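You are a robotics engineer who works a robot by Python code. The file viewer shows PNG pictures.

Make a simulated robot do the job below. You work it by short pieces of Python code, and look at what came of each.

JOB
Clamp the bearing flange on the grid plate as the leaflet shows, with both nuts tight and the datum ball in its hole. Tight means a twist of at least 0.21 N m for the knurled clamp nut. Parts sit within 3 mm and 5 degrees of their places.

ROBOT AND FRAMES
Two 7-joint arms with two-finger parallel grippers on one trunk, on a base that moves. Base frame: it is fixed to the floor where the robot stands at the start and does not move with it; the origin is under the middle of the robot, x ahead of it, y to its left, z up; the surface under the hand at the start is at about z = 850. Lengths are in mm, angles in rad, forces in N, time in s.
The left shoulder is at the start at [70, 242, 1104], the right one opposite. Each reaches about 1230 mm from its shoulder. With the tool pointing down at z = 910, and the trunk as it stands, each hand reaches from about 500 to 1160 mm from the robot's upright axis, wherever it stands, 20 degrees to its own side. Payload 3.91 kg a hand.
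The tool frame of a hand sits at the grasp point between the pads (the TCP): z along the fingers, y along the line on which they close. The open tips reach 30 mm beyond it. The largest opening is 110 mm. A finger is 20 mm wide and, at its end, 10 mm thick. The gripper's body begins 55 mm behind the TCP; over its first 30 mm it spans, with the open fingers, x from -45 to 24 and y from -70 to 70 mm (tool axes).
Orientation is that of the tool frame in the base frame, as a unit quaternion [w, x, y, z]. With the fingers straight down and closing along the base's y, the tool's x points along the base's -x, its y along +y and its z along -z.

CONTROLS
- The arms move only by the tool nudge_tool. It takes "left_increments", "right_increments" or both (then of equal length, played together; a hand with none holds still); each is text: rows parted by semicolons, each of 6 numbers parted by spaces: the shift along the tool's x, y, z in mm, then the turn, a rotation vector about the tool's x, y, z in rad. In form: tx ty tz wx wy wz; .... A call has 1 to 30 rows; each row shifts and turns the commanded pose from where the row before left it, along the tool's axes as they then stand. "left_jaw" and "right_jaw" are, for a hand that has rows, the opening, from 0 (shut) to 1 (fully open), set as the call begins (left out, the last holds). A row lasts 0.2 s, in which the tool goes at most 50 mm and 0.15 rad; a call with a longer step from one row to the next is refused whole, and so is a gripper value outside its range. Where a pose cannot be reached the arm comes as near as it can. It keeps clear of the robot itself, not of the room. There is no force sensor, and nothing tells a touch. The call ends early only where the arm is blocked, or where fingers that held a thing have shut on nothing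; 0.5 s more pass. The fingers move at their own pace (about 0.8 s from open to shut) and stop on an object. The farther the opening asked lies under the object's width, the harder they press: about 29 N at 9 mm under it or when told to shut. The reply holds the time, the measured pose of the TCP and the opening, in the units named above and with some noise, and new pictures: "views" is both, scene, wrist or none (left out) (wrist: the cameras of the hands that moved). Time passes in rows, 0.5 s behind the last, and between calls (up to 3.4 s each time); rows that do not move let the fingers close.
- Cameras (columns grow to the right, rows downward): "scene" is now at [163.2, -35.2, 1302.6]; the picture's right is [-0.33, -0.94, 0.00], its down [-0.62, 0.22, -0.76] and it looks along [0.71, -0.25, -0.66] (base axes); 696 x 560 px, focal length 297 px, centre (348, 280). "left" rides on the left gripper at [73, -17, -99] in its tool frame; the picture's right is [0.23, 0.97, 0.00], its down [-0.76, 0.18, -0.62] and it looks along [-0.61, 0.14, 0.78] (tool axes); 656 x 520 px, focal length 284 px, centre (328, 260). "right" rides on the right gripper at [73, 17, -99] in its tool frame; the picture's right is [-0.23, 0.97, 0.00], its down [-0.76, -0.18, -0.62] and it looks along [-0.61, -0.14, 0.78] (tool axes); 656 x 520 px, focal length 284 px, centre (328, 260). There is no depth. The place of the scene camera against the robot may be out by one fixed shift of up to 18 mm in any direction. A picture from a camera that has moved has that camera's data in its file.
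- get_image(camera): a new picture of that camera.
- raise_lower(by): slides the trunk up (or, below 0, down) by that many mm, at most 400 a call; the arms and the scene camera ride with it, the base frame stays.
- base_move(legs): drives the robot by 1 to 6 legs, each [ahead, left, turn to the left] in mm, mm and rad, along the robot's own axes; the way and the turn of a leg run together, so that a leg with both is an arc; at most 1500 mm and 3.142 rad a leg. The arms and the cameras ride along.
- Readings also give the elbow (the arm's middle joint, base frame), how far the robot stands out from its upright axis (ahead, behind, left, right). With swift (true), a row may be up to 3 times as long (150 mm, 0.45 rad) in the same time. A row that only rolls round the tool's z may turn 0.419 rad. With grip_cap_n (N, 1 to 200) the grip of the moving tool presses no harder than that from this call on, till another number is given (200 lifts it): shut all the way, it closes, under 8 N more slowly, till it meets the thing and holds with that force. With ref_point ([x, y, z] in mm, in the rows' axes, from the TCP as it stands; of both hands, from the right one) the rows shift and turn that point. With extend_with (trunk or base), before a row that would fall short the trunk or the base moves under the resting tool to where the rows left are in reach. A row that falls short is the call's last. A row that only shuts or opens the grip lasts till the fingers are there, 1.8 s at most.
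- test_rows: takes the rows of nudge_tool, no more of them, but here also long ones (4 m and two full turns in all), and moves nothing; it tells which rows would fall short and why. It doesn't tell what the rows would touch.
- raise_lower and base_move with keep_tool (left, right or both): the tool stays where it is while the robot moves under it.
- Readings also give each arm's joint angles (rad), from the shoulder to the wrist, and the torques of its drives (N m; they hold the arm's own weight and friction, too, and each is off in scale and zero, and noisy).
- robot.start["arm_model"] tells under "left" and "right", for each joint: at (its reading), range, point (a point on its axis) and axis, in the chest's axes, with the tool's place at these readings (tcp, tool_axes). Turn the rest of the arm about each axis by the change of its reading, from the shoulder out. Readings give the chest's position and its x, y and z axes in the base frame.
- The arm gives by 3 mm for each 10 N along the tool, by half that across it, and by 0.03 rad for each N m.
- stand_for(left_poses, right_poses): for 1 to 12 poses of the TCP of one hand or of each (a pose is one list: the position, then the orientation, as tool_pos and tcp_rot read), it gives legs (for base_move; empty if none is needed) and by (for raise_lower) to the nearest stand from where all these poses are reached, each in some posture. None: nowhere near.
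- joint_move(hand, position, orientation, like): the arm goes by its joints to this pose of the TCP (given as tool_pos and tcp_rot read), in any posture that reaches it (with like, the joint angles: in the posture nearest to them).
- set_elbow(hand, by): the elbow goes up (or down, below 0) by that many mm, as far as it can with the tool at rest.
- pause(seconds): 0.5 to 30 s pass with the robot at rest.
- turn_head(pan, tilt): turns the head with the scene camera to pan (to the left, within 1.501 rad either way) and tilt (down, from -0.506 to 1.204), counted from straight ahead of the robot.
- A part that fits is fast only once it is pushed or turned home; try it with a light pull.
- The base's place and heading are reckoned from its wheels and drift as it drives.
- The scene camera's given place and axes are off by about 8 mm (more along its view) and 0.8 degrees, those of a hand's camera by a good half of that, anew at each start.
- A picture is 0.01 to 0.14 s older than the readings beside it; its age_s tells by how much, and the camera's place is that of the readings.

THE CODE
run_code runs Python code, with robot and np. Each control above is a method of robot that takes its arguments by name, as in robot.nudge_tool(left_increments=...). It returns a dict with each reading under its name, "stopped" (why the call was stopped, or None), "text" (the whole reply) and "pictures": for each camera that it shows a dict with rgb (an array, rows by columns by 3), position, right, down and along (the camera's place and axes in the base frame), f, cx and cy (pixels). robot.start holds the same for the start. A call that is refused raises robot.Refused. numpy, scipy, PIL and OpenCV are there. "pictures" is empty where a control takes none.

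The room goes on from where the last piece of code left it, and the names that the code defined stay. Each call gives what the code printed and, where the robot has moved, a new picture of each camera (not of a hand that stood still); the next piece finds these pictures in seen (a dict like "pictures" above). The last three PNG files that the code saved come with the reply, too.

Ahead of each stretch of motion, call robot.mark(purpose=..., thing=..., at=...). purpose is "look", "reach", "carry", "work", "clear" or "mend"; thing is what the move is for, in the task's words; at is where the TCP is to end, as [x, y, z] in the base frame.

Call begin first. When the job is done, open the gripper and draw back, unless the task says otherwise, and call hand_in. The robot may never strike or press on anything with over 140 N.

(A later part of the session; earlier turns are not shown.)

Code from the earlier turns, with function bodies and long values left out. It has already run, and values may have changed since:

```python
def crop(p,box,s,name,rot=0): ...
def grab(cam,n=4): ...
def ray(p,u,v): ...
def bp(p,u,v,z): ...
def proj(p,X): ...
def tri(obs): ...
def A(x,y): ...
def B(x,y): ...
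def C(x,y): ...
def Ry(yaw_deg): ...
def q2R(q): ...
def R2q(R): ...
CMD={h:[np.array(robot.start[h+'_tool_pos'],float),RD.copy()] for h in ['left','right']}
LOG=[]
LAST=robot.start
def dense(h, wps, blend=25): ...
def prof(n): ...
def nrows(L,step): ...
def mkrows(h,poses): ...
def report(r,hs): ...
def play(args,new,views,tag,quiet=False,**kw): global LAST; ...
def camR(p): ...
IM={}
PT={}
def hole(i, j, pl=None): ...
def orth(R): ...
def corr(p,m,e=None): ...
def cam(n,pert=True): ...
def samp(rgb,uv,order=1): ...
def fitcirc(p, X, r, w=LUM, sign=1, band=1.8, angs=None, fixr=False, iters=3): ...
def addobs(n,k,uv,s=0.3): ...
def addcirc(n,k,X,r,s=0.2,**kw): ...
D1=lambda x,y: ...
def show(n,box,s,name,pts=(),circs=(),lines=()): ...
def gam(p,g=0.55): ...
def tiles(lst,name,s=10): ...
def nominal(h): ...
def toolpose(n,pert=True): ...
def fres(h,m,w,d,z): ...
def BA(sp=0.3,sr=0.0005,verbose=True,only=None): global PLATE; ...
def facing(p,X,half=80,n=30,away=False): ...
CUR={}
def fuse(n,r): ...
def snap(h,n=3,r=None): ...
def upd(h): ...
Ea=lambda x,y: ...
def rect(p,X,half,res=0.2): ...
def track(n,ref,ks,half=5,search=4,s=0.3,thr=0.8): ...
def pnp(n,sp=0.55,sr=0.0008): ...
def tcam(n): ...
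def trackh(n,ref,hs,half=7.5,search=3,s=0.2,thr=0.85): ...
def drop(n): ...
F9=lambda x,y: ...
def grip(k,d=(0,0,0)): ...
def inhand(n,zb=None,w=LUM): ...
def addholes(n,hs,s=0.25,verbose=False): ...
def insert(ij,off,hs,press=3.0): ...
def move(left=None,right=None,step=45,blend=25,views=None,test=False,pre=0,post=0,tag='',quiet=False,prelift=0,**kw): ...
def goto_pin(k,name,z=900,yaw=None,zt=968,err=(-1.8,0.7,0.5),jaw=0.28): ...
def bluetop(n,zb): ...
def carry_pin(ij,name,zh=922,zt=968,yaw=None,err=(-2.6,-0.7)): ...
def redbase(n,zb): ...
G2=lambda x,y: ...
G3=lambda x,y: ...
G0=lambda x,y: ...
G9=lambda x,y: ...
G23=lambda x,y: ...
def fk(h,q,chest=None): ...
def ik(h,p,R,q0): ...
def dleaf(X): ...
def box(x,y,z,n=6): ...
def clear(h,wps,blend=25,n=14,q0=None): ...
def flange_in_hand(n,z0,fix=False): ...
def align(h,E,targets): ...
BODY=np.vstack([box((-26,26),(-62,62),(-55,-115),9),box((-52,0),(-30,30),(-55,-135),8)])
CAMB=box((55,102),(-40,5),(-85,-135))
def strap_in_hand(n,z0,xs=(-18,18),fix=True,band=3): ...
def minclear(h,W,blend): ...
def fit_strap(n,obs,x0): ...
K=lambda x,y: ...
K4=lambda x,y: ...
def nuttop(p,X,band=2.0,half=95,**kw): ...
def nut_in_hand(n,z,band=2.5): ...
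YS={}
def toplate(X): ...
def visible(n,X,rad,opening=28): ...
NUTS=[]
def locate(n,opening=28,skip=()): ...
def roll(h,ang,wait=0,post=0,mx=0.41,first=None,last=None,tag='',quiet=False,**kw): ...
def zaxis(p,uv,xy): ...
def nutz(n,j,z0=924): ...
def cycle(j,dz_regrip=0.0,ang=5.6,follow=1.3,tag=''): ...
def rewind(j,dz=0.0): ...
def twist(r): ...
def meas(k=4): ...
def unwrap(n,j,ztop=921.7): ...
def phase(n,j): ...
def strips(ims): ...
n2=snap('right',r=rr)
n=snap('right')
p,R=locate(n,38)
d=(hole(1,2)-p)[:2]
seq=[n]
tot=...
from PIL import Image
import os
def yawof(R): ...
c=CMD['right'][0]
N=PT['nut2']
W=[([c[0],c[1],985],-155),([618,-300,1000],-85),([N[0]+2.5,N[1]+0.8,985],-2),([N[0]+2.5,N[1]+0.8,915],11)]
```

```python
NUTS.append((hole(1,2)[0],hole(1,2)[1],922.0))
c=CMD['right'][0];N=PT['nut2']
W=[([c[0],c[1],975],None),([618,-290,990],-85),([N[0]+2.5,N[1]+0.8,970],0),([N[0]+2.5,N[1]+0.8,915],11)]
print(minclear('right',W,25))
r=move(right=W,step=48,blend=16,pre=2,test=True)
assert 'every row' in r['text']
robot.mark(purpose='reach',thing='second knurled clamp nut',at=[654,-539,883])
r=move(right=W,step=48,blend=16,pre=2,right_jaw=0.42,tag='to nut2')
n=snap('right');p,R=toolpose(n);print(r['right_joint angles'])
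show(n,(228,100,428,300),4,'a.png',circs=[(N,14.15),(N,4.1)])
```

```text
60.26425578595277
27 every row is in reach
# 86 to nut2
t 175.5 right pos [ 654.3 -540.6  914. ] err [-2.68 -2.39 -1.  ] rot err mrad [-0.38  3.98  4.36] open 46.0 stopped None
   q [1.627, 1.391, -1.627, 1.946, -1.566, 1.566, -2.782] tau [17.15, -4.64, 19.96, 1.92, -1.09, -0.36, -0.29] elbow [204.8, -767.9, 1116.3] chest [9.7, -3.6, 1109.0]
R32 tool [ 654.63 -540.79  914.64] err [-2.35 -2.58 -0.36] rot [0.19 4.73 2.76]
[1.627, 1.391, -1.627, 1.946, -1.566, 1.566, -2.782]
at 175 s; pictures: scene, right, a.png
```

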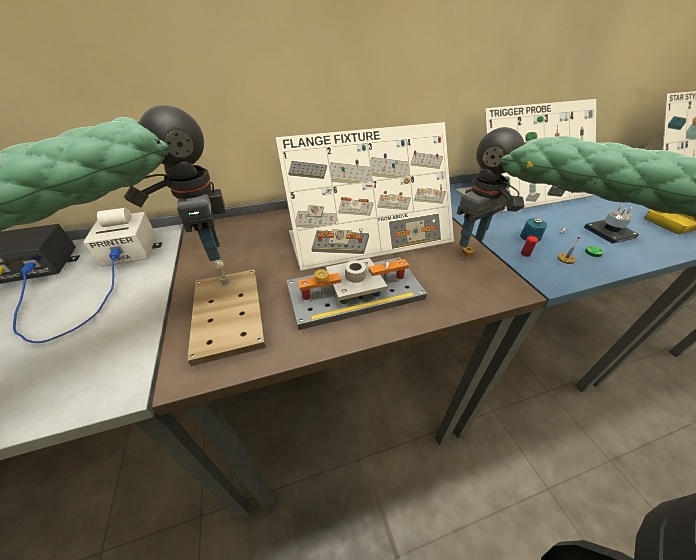

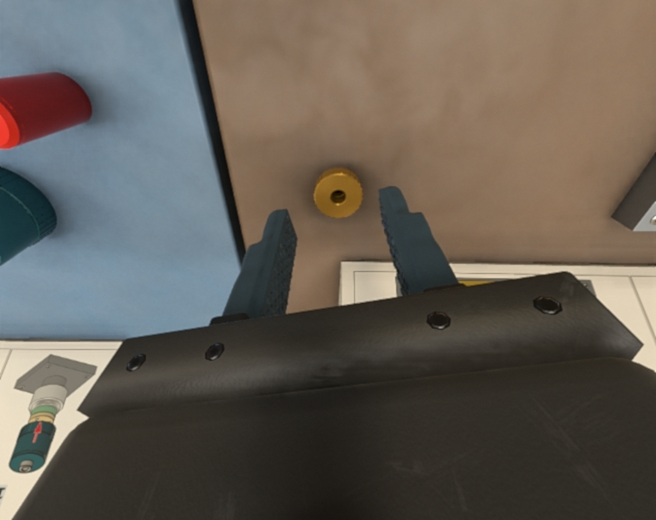

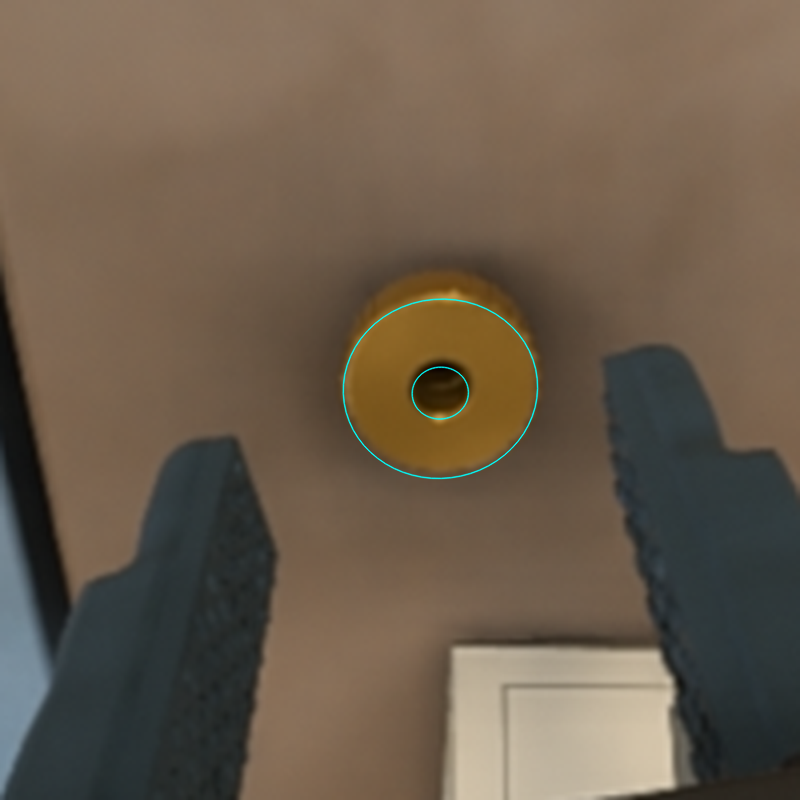

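```python
for i in range(48,55):
    l=LOG[i];r_=l['r'];print(i,l['tag'],l['cmd']['right'][0],'%.1f'%yawof(l['cmd']['right'][1]),r_['right_tool_pos'],r_['right_opening'])
o=nut_in_hand(n,p[2]-864);X=p+R@o;print('nut',X,'tool',p)
d=R@np.r_[o[:2],0];c=CMD['right'][0];print(d)
assert np.linalg.norm(d)<4
r=move(right=[([c[0]+d[0],c[1]+0.7*d[1],883.0],None)],step=14,right_jaw=0.38,tag='down to nut2')
n=snap('right');p,R=toolpose(n);o=nut_in_hand(n,p[2]-864);print('nut',p+R@o)
show(n,(228,130,428,330),4,'a.png',circs=[(p+R@o,14.15),(p+R@o,4.1)])
```

```text
48 past shoulder [ 620. -480. 1110.] -0.0 [619.8, -482.4, 1110.7] 49.8
49 seat strap2 [ 620. -480. 1110.] -0.0 [619.7, -482.5, 1110.7] 49.8
50 over nut1 [ 671.29 -440.72  915.  ] 20.0 [670.1, -440.3, 916.4] 46.5
51 down nut1 [ 672.41 -441.54  882.26] 20.0 [668.8, -441.3, 884.1] 41.6
52 grip nut1 [ 672.38 -440.23  881.66] 20.0 [670.0, -440.5, 883.3] 27.2
53 nut1 over stud [ 624.11 -141.79  961.  ] 57.2 [620.7, -142.2, 963.9] 27.2
54 nut1 on stud [ 624.91 -141.84  949.  ] 57.2 [621.3, -142.0, 951.0] 27.2
nut hole (array([ 0.39,  1.94, 50.64]), np.float64(4.226872994151179), np.float64(0.08705315602420338), np.float64(1.0)) rim [ 0.55  2.18 50.64] 0.14341169510538565
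nut [ 653.63 -538.95  864.  ] tool [ 654.63 -540.79  914.64]
[-0.76  1.83  0.  ]
# 87 down to nut2
t 176.6 right pos [ 654.4 -538.4  885.1] err [-1.82 -1.47  2.1 ] rot err mrad [-1.8  -2.18  4.36] open 42.0 stopped None
   q [1.583, 1.393, -1.639, 1.953, -1.6, 1.511, -2.775] tau [15.37, -1.33, 19.17, 0.94, -1.04, -0.42, -0.3] elbow [201.7, -767.9, 1108.1] chest [9.7, -3.5, 1109.0]
R33 tool [ 654.05 -538.48  884.85] err [-2.17 -1.55  1.85] rot [-1.71 -3.05  3.82]
nut hole (array([-1.24, -0.86, 20.85]), np.float64(4.336754772492328), np.float64(0.1526475562816405), np.float64(1.0)) rim [-1.14 -0.59 20.85] 0.07128727555193626
nut [ 655.49 -539.11  864.01]
at 177 s; pictures: scene, right, a.png
```

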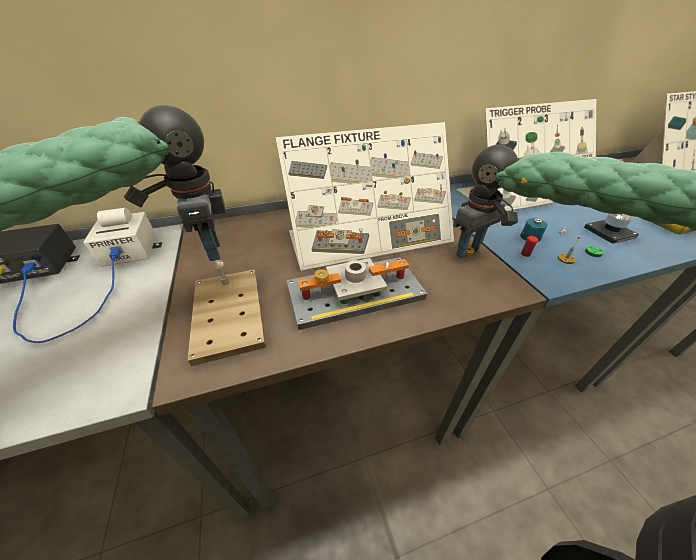

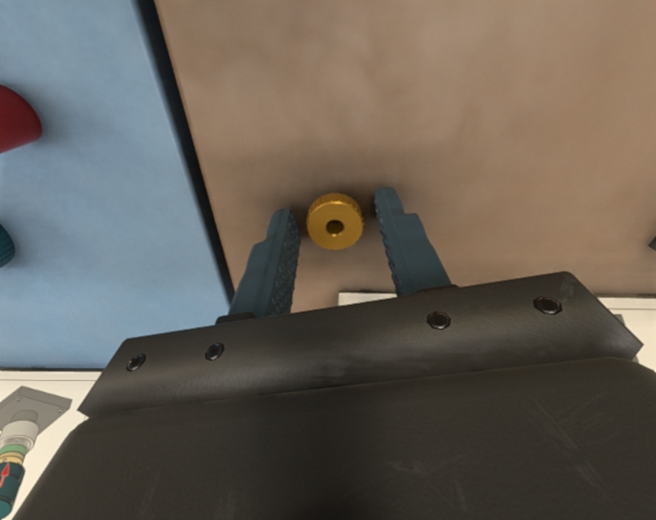

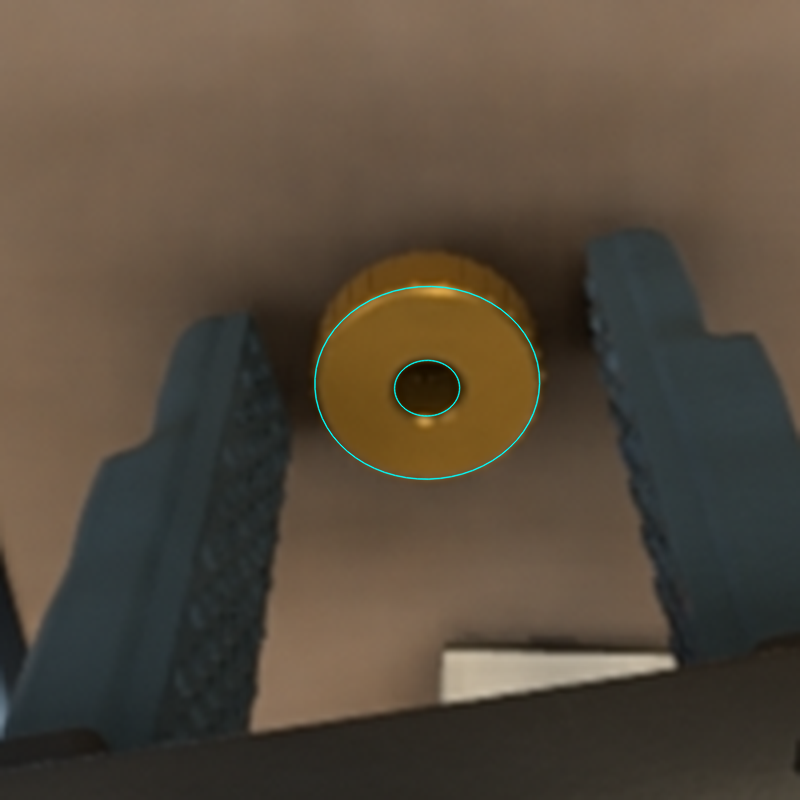

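```python
r=move(right=[(CMD['right'][0]+[0.8,-0.4,-1.5],None)],post=1,right_jaw=0,tag='grip nut2')
n=snap('right');p,R=toolpose(n);o=nut_in_hand(n,p[2]-864);print('nut',p+R@o)
NZ=p[2]-864;NOFF=o.copy()
show(n,(228,130,428,330),4,'a.png',circs=[(p+R@o,14.15),(p+R@o,4.1)])
# compare with nut 1 in hand
for m in ['R%d'%i for i in range(5,14)]:
    try: print(m,toolpose(m)[0])
    except Exception as e: print(m,e)
```

```text
# 88 grip nut2
t 177.9 right pos [ 654.8 -538.1  883. ] err [-2.22 -0.77  1.5 ] rot err mrad [-1.99 -0.19  2.37] open 26.8 stopped None
   q [1.58, 1.389, -1.639, 1.95, -1.597, 1.51, -2.777] tau [16.46, -1.23, 19.74, 0.19, -0.9, -0.35, -0.36] elbow [204.3, -769.9, 1108.7] chest [9.8, -3.5, 1109.0]
R34 tool [ 655.02 -537.75  882.21] err [-2.   -0.43  0.71] rot [-1.04 -0.25  2.11]
nut hole (array([ 0.02, -0.18, 18.21]), np.float64(4.381576984480678), np.float64(0.23332492727338638), np.float64(1.0)) rim [ 0.13 -0.   18.21] 0.14569120124976287
nut [ 655.03 -537.95  864.  ]
R5 [ 620.83 -141.88  962.96]
R6 [ 622.04 -141.75  950.27]
R7 [ 621.77 -141.85  945.99]
R8 [ 621.79 -141.8   945.88]
R9 [ 621.6  -142.06  944.41]
R10 [ 621.69 -142.69  943.67]
R11 [ 621.6  -141.94  943.37]
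R12 [ 621.58 -142.08  941.91]
R13 [ 621.92 -142.3   943.02]
at 178 s; pictures: scene, right, a.png
```

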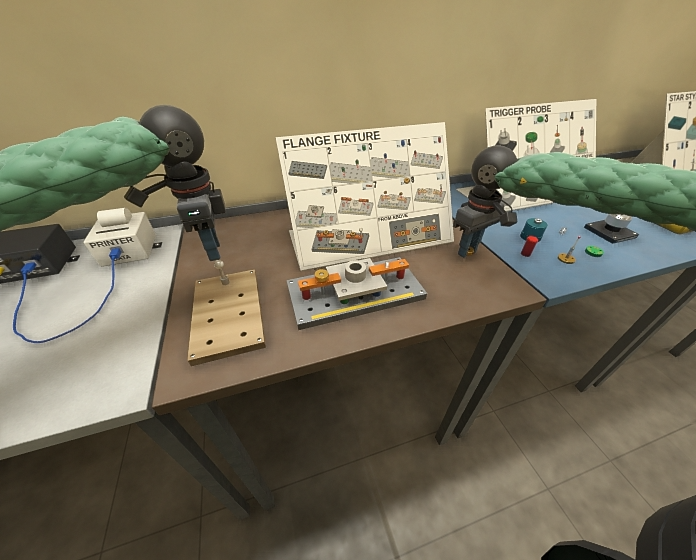

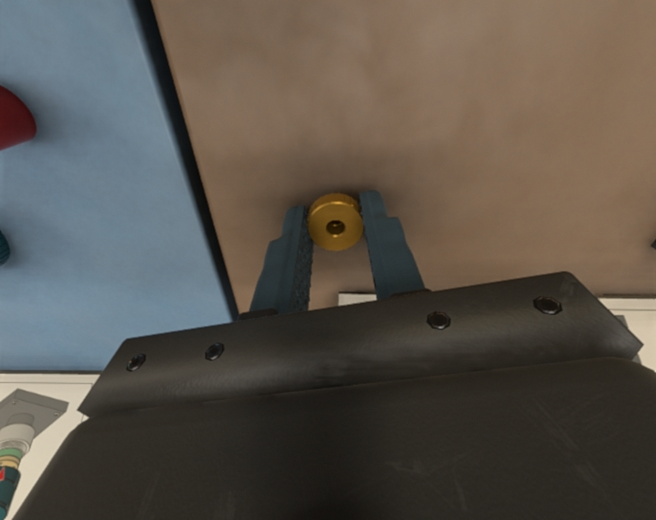

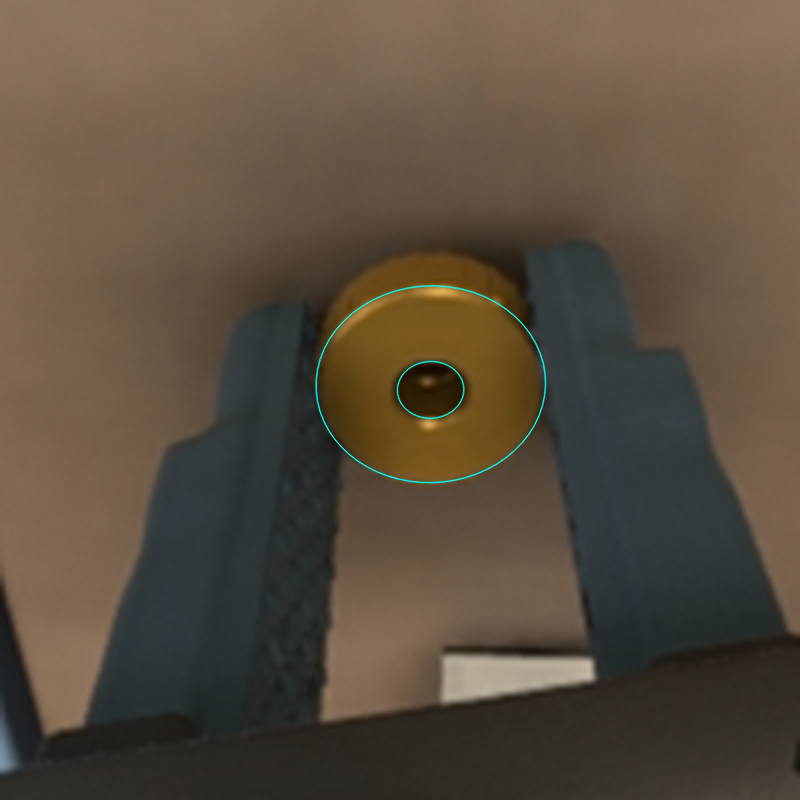

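```python
c=CMD['right'][0];H=hole(1,6)
W=[([c[0],c[1],930],None),([635,-400,978],30),([H[0]+3.0,H[1]+0.3,978],YS[6]),([H[0]+3.0,H[1]+0.3,960],None)]
print(minclear('right',W,25))
r=move(right=W,step=42,blend=25,test=True);assert 'every row' in r['text']
robot.mark(purpose='carry',thing='second knurled clamp nut',at=[616,-286,945])
r=move(right=W,step=42,blend=25,tag='nut2 over stud')
n=snap('right');p,R=locate(n);o=nut_in_hand(n,18.6);print('nut1 was',nut_in_hand('R5',19.0))
tip=p+R@[o[0],o[1],33.8];print('nut bottom',tip,'stud',H,PT['stud2'])
show(n,(178,80,478,330),3.5,'a.png',circs=[(p+R@o,14.15),(np.r_[H[:2],906.6],4),(np.r_[H[:2],920.5],4)])
```

```text
43.59181271780646
10 every row is in reach
# 89 nut2 over stud
t 180.5 right pos [ 618.7 -284.6  961.8] err [-0.6   1.21  1.8 ] rot err mrad [0.   0.   2.05] open 26.8 stopped None
   q [1.672, 1.105, -1.585, 2.196, -1.499, 1.602, -2.81] tau [23.25, -6.18, 18.81, 0.06, -1.25, -0.25, -0.42] elbow [345.3, -710.4, 1137.9] chest [11.0, -1.9, 1108.1]
R35 tool [ 618.26 -285.17  960.77] err [-1.04  0.64  0.77] rot [-0.44 -0.63  1.86]
['01', '06', '07', '27', 'gt1', 'rt2']
R35 pnp 6 rms 0.28 [ 0.3  -0.26 -0.27 -0.02 -0.09  0.54]
R35 tool [ 618.54 -285.4   960.51] err [-0.76  0.42  0.51] rot [-0.47 -0.72  2.4 ]
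nut hole (array([-0.21, -0.15, 18.6 ]), np.float64(4.429110078479273), np.float64(0.16688707744715514), np.float64(1.0)) rim [ 0.18 -0.07 18.6 ] 0.14801503794523008
nut hole (array([ 0.02, -0.04, 19.  ]), np.float64(4.618502831758815), np.float64(0.1523060761138273), np.float64(0.9583333333333334)) rim [ 0.82  0.12 19.  ] 0.0853596770384688
nut1 was [ 0.02 -0.04 19.  ]
nut bottom [ 618.82 -285.38  926.71] stud [ 616.3  -286.11  866.16] [ 616.18 -286.21  921.  ]
at 181 s; pictures: scene, right, a.png
```

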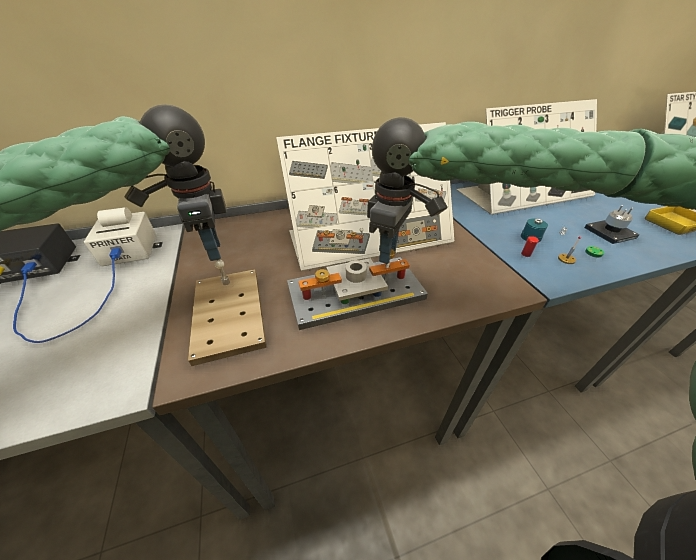

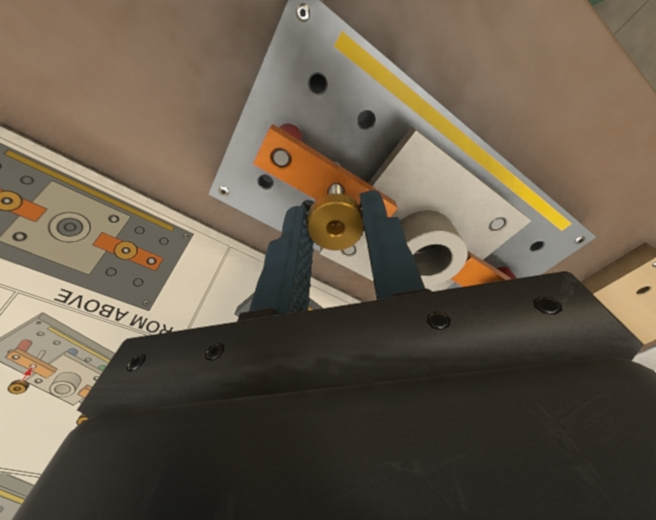

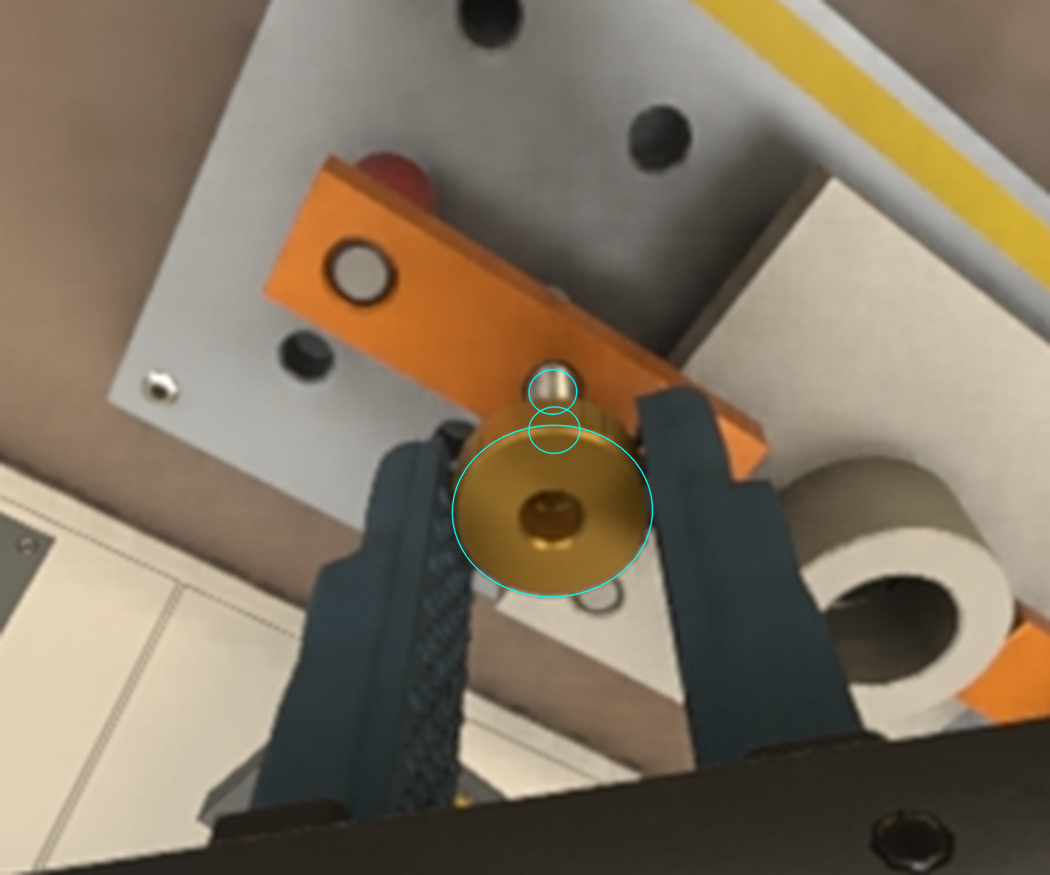

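```python
c=CMD['right'][0];d=np.array([-2.0,-0.6])
r=move(right=[([c[0]+d[0],c[1]+d[1],957.5],None),([c[0]+d[0],c[1]+d[1],947.5],None)],step=5,blend=1.5,tag='nut2 on stud')
n=snap('right');p,R=locate(n);o=nut_in_hand(n,18.6)
tip=p+R@[o[0],o[1],33.8];print('nut bottom',tip,'stud',H)
show(n,(228,130,428,330),4,'a.png',circs=[(p+R@o,14.15)])
```

```text
# 90 nut2 on stud
t 181.6 right pos [ 616.3 -285.6  949.2] err [-1.    0.81  1.7 ] rot err mrad [-1.12 -2.6   2.05] open 26.8 stopped None
   q [1.656, 1.11, -1.59, 2.204, -1.518, 1.59, -2.808] tau [23.03, -3.45, 16.3, 1.01, -0.8, 0.06, -0.63] elbow [343.4, -707.5, 1132.6] chest [11.4, -1.9, 1108.1]
R36 tool [ 615.69 -285.69  949.04] err [-1.61  0.72  1.54] rot [ 0.23 -2.28  1.93]
['01', '06', '07', 'gt1', 'gt2', 'rt2']
R36 pnp 6 rms 0.32 [ 0.08 -0.24 -0.3  -0.16  0.    0.38]
R36 tool [ 615.75 -285.92  948.74] err [-1.55  0.49  1.24] rot [ 0.07 -2.28  2.31]
nut hole (array([-0.21, -0.2 , 18.6 ]), np.float64(4.380681840755103), np.float64(0.1765407695200798), np.float64(0.9583333333333334)) rim [ 0.09 -0.13 18.6 ] 0.0811260032380452
nut bottom [ 616.12 -285.92  914.94] stud [ 616.3  -286.11  866.16]
at 182 s; pictures: scene, right, a.png
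```

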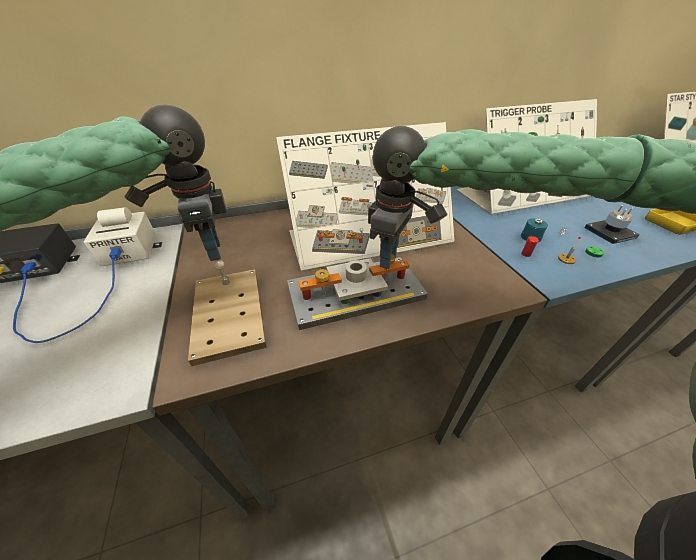

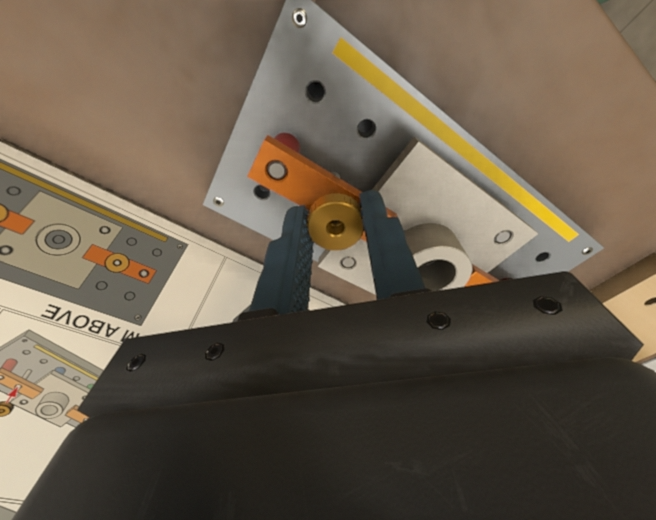

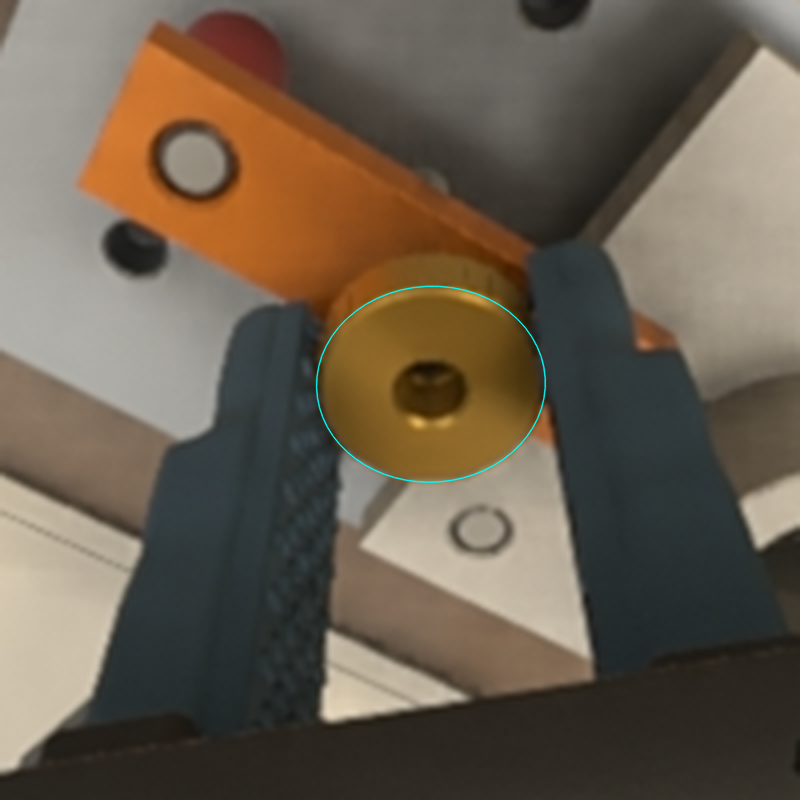

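```python
pc=np.r_[H[:2],940]
print('leaflet clearance',min(min(dleaf(pc+BODY@Ry(a).T).min(),dleaf(pc+CAMB@Ry(a).T).min()) for a in range(0,360,10)))
robot.mark(purpose='work',thing='second knurled clamp nut: screw it down',at=[616,-286,940])
r=roll('right',5.6,first=np.array([0.2,0,-6.5]),tag='n2 stroke 1')
n=snap('right');p,R=locate(n);o=nut_in_hand(n,18.6);print(twist(r))
try: nutz(n,6,925)
except Exception as e: print(e)
show(n,(228,130,428,330),4,'a.png',circs=[(p+R@o,14.15)])
for m in ['R9','R10','R12','R13']:
    try: nutz(m,2,925)
    except Exception as e: print(m,e)
```

```text
leaflet clearance 85.47897812525382
# 91 n2 stroke 1
t 185.2 right pos [ 615.7 -287.   943.2] err [-1.8  -0.59  2.2 ] rot err mrad [ 1.14 -4.32  7.36] open 26.8 stopped None
   q [1.707, 1.112, -1.658, 2.206, -1.515, 1.555, 2.786] tau [19.08, -3.43, 13.98, 3.32, -0.01, 0.89, -0.71] elbow [340.7, -711.5, 1144.2] chest [11.3, -0.3, 1107.4]
R37 tool [ 615.81 -286.86  943.57] err [-1.69 -0.45  2.57] rot [ 1.67 -5.5   6.55]
['06', '07', '26', '27', 'rt2']
R37 pnp 5 rms 0.55 [ 0.44  0.67 -0.25  0.67  0.01  0.16]
R37 tool [ 616.23 -286.12  943.36] err [-1.27  0.29  2.36] rot [ 2.34 -5.5   6.71]
nut hole (array([-0.92, -0.25, 18.6 ]), np.float64(4.876732039199781), np.float64(0.2984725135834243), np.float64(0.9166666666666666)) rim [ 0.16 -0.7  18.6 ] 0.4501500432732084
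(-0.30999999999999994, np.float64(7.358267846390894))
R37 nut top 924.87 stud top 921.51 diff 3.36  tcp-nut 18.49
R9 nut top 925.07 stud top 921.03 diff 4.04  tcp-nut 19.34
R10 nut top 925.11 stud top 920.95 diff 4.15  tcp-nut 18.56
R12 nut top 923.12 stud top 921.26 diff 1.86  tcp-nut 18.79
R13 nut top 924.25 stud top 921.15 diff 3.10  tcp-nut 18.77
at 185 s; pictures: scene, right, a.png
```

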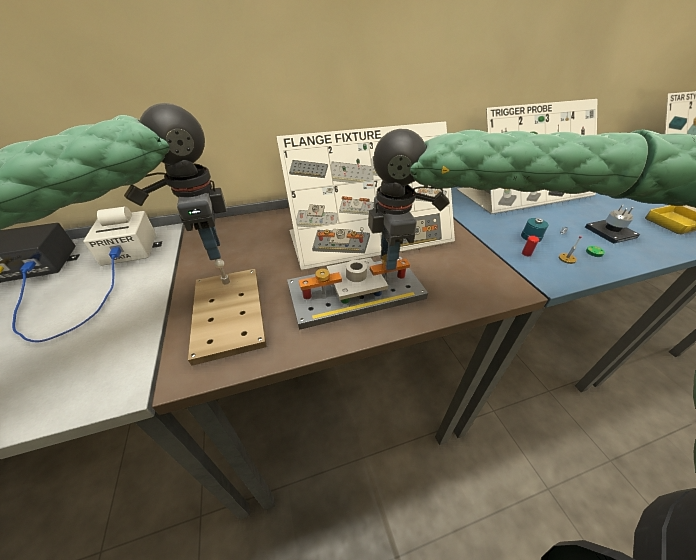

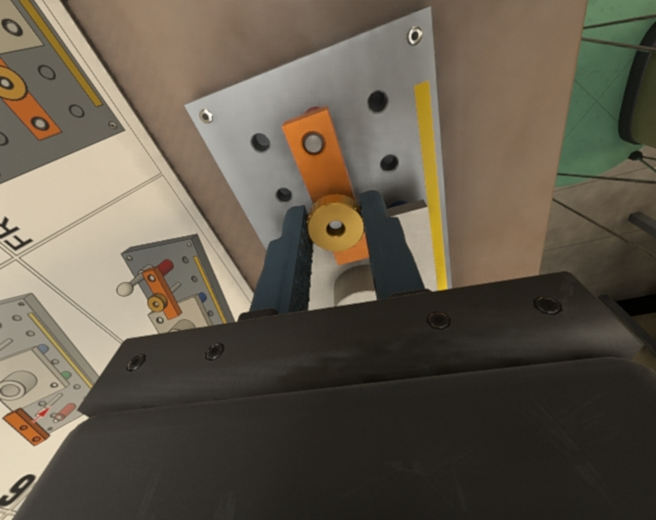

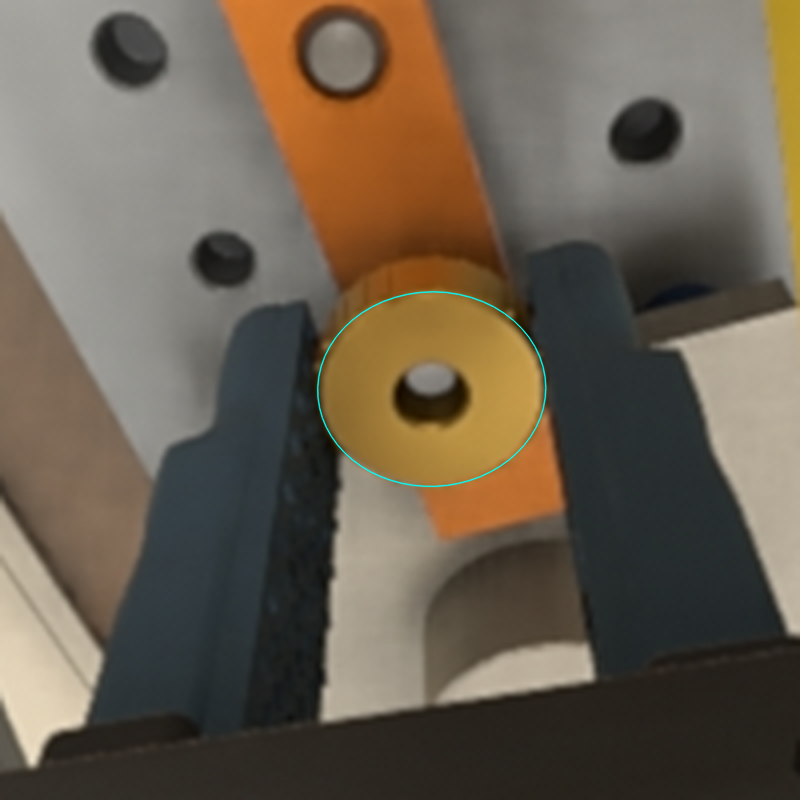

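```python
n=cycle(6,dz_regrip=1.7,follow=1.1,tag=' n2-2');print(twist(LAST))
n2=cycle(6,dz_regrip=0.0,follow=1.1,tag=' n2-3');print(twist(LAST))
tiles([(IM[k][1]['rgb'],(295,185,375,265)) for k in ['R37',n,n2]],'a.png',6)
tiles([(IM[k][1]['rgb'],(295,185,375,265)) for k in ['R9','R12','R14','R16']],'b.png',5)
```

```text
R38 tool [ 614.13 -287.17  944.31] err [-3.37 -0.76  1.61] rot [3.   4.02 3.59]
['01', '06', '07', 'gt1', 'gt2', 'rt2']
R38 pnp 6 rms 0.38 [ 0.52  0.07 -0.23  0.06 -0.11  0.9 ]
R38 tool [ 614.62 -287.03  944.09] err [-2.88 -0.62  1.39] rot [3.07 3.91 4.49]
Traceback (most recent call last):
  File "code82", line 1, in <module>
    n=cycle(6,dz_regrip=1.7,follow=1.1,tag=' n2-2');print(twist(LAST))
  File "code63", line 13, in cycle
    n=snap('right');p,R=locate(n,38);d=(hole(1,j)-p)[:2];assert np.linalg.norm(d)<1.8
                                                                ^^^^^^^^^^^^^^^^^^^^^
AssertionError
at 189 s; pictures: scene, right
```

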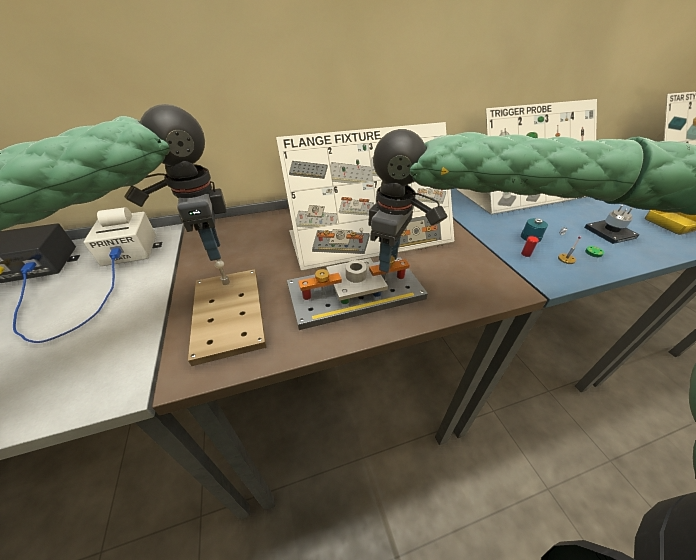

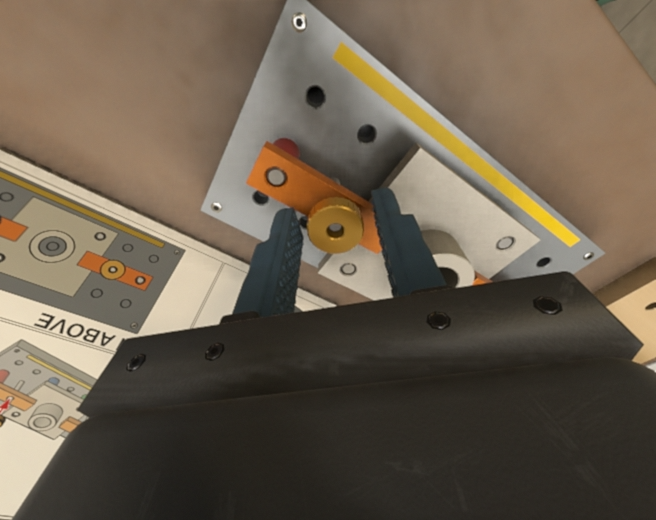

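```python
def regrip(j,dz=0.01,g=0.7):
    p,R=toolpose(CUR['right']);d=(hole(1,j)-p)[:2];assert np.linalg.norm(d)<3
    r=move(right=[(CMD['right'][0]+np.r_[g*d,dz],None)],post=1,right_jaw=0,tag='regrip',quiet=True)
    assert 25.5<r['right_opening']<28.5,r['right_opening']
def back(j,ang=5.6):
    r=roll('right',-ang,wait=1,right_jaw=0.35,tag='back',quiet=True);n=snap('right');locate(n,38);nutz(n,j,923);return n
def stroke(j,ang=5.6,follow=1.1,tag=''):
    r=roll('right',ang,first=np.array([0,0,-follow]),tag='stroke'+tag);n=snap('right');locate(n);nutz(n,j,923);print(twist(r));return n
regrip(6,-0.4);n1=stroke(6,tag=' n2-2')
back(6);regrip(6,g=0.5);n2=stroke(6,tag=' n2-3')
tiles([(IM[k][1]['rgb'],(295,185,375,265)) for k in ['R37',n1,n2]],'a.png',5)
tiles([(IM[k][1]['rgb'],(295,185,375,265)) for k in ['R9','R12','R14','R16']],'b.png',5)
for m in ['R14','R16']: nutz(m,2,923)
```

```text
# 94 stroke n2-2
t 193.6 right pos [ 616.9 -286.8  942. ] err [-1.78 -1.03  0.8 ] rot err mrad [-4.51 -3.96  0.21] open 26.7 stopped None
   q [1.71, 1.108, -1.665, 2.204, -1.515, 1.559, 2.793] tau [22.19, -6.14, 19.91, 1.49, -0.59, -0.68, -0.43] elbow [342.6, -708.9, 1145.5] chest [11.4, -1.5, 1106.6]
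R39 tool [ 616.34 -287.29  941.77] err [-2.34 -1.52  0.57] rot [-3.75 -2.81  0.47]
['06', '07', '26', '27', 'rt2']
R39 pnp 5 rms 0.55 [-0.05  0.43 -0.06  0.65  0.21 -0.01]
R39 tool [ 616.27 -286.79  941.75] err [-2.41 -1.03  0.55] rot [-3.1  -2.61  0.46]
R39 nut top 922.91 stud top 921.25 diff 1.66  tcp-nut 18.84
(-0.02999999999999997, np.float64(0.21287435567566648))
R40 tool [ 616.22 -285.72  942.14] err [-2.46  0.05  0.94] rot [4.14 2.64 3.42]
['01', '06', '07', 'gt1', 'gt2', 'rt2']
R40 pnp 6 rms 0.35 [ 0.41 -0.22 -0.05 -0.17 -0.08  0.13]
R40 tool [ 616.64 -285.94  942.09] err [-2.04 -0.18  0.89] rot [3.97 2.57 3.55]
R40 nut top 924.28 stud top 920.99 diff 3.29  tcp-nut 17.81
# 97 stroke n2-3
t 202.2 right pos [ 616.8 -285.2  941.5] err [-1.71  0.65  1.39] rot err mrad [-1.5  -1.32 -2.61] open 26.8 stopped None
   q [1.703, 1.108, -1.662, 2.204, -1.52, 1.555, 2.796] tau [24.12, -4.25, 17.85, 2.28, -0.66, -0.09, -0.52] elbow [341.1, -709.7, 1140.8] chest [10.5, -2.1, 1107.6]
R41 tool [ 616.67 -285.99  941.6 ] err [-1.84 -0.14  1.49] rot [-0.65 -2.28 -3.15]
['06', '07', '26', '27', 'rt2']
R41 pnp 5 rms 0.61 [-0.21 -0.1  -1.13  0.27  0.18  0.48]
R41 tool [ 616.41 -286.04  940.48] err [-2.1  -0.19  0.37] rot [-0.38 -2.1  -2.67]
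R41 nut top 922.41 stud top 921.43 diff 0.98  tcp-nut 18.07
(-0.12, np.float64(-2.6099917045301173))
R14 nut top 921.21 stud top 921.19 diff 0.02  tcp-nut 20.76
R16 nut top 919.96 stud top 921.18 diff -1.22  tcp-nut 20.62
at 202 s; pictures: scene, right, a.png, b.png
```

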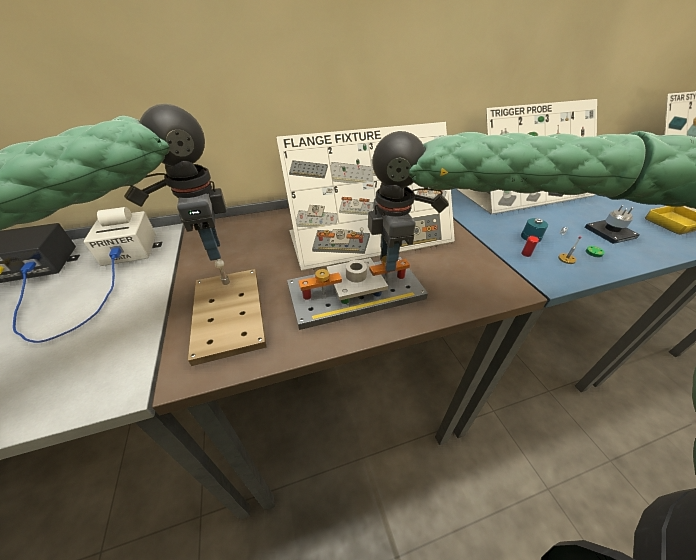

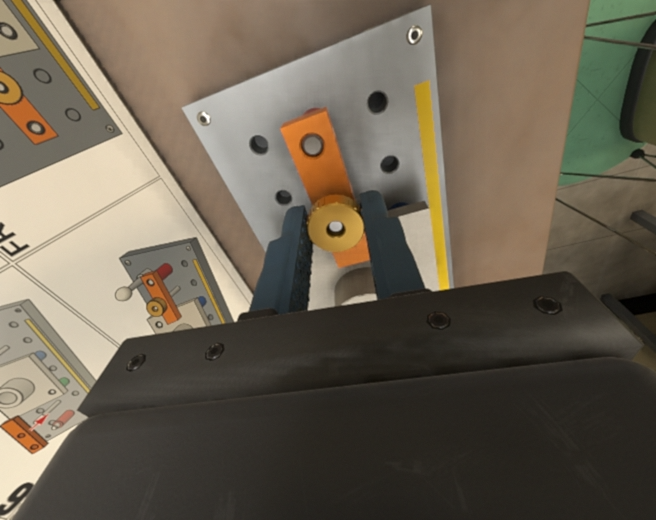

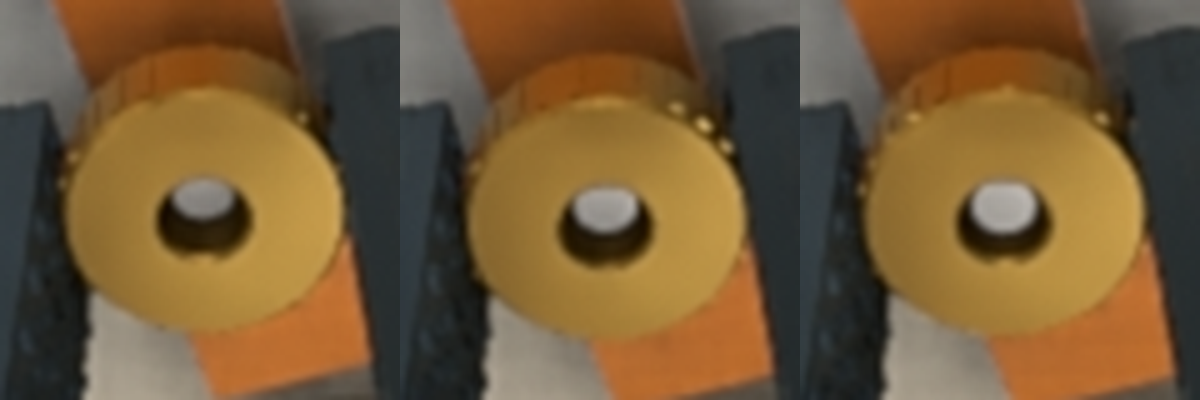

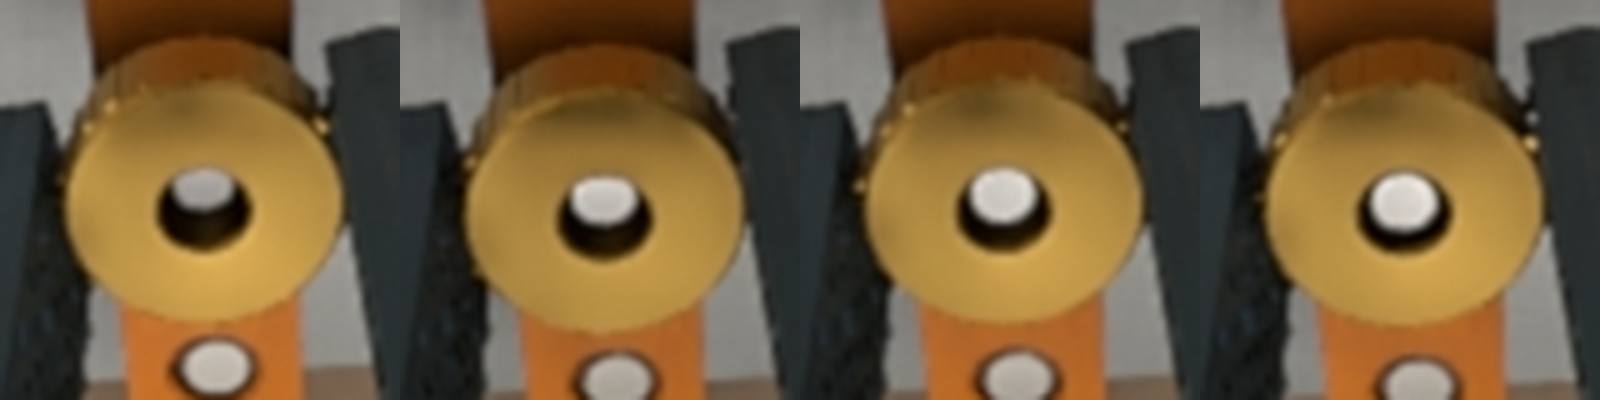

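```python
b4=back(6);regrip(6,dz=0.4,g=0.5);g4=snap('right');locate(g4);n3=stroke(6,follow=1.0,tag=' n2-4')
tiles([(IM[k][1]['rgb'],(295,185,375,265)) for k in ['R37',n1,n2,n3]],'b.png',5)
strips([phase(k,6) for k in [b4,g4,n3]])
```

```text
R42 tool [ 614.99 -285.98  942.48] err [-3.52 -0.13  2.37] rot [2.62 1.71 3.22]
['01', '06', '07', 'gt1', 'gt2', 'rt2']
R42 pnp 6 rms 0.38 [ 0.81  0.17 -0.37 -0.02 -0.13  0.26]
R42 tool [ 615.81 -285.79  942.12] err [-2.7   0.06  2.01] rot [2.61 1.58 3.48]
R42 nut top 923.24 stud top 921.12 diff 2.12  tcp-nut 18.88
R43 tool [ 616.65 -285.77  941.93] err [-2.1   0.25  1.42] rot [ 1.74 -5.13  3.48]
['01', '06', '07', 'gt1', 'gt2', 'rt2']
R43 pnp 6 rms 0.34 [-0.09 -0.09 -0.73 -0.31  0.1   0.05]
R43 tool [ 616.55 -285.88  941.18] err [-2.21  0.13  0.67] rot [ 1.43 -5.04  3.53]
# 100 stroke n2-4
t 210.5 right pos [ 615.8 -286.3  940.2] err [-2.95 -0.29  0.69] rot err mrad [ 4.14 -1.68 -1.11] open 26.9 stopped None
   q [1.689, 1.11, -1.648, 2.203, -1.518, 1.557, 2.791] tau [23.97, -2.86, 18.03, -1.07, -1.34, 0.34, -0.41] elbow [339.6, -710.2, 1136.8] chest [9.8, -1.8, 1107.9]
R44 tool [ 615.21 -286.04  940.17] err [-3.54 -0.03  0.66] rot [ 4.35 -1.1  -1.32]
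['06', '07', '26', '27', 'rt2']
R44 pnp 5 rms 0.61 [ 1.21  0.15 -0.05  0.49 -0.18  0.32]
R44 tool [ 616.42 -285.84  940.16] err [-2.34  0.18  0.65] rot [ 4.83 -1.28 -1.  ]
R44 nut top 921.02 stud top 921.50 diff -0.48  tcp-nut 19.14
(-0.009999999999999953, np.float64(-1.1066584950877154))
R42 cam az -146.9 bumps hand -6.3 world 1.1 | lines hand -2.1 world 5.3
R43 cam az -146.9 bumps hand 5.6 world 0.1 | lines hand -3.4 world 4.0
R44 cam az -107.9 bumps hand -3.5 world 4.3 | lines hand -3.6 world 4.3
at 210 s; pictures: scene, b.png, a.png
```

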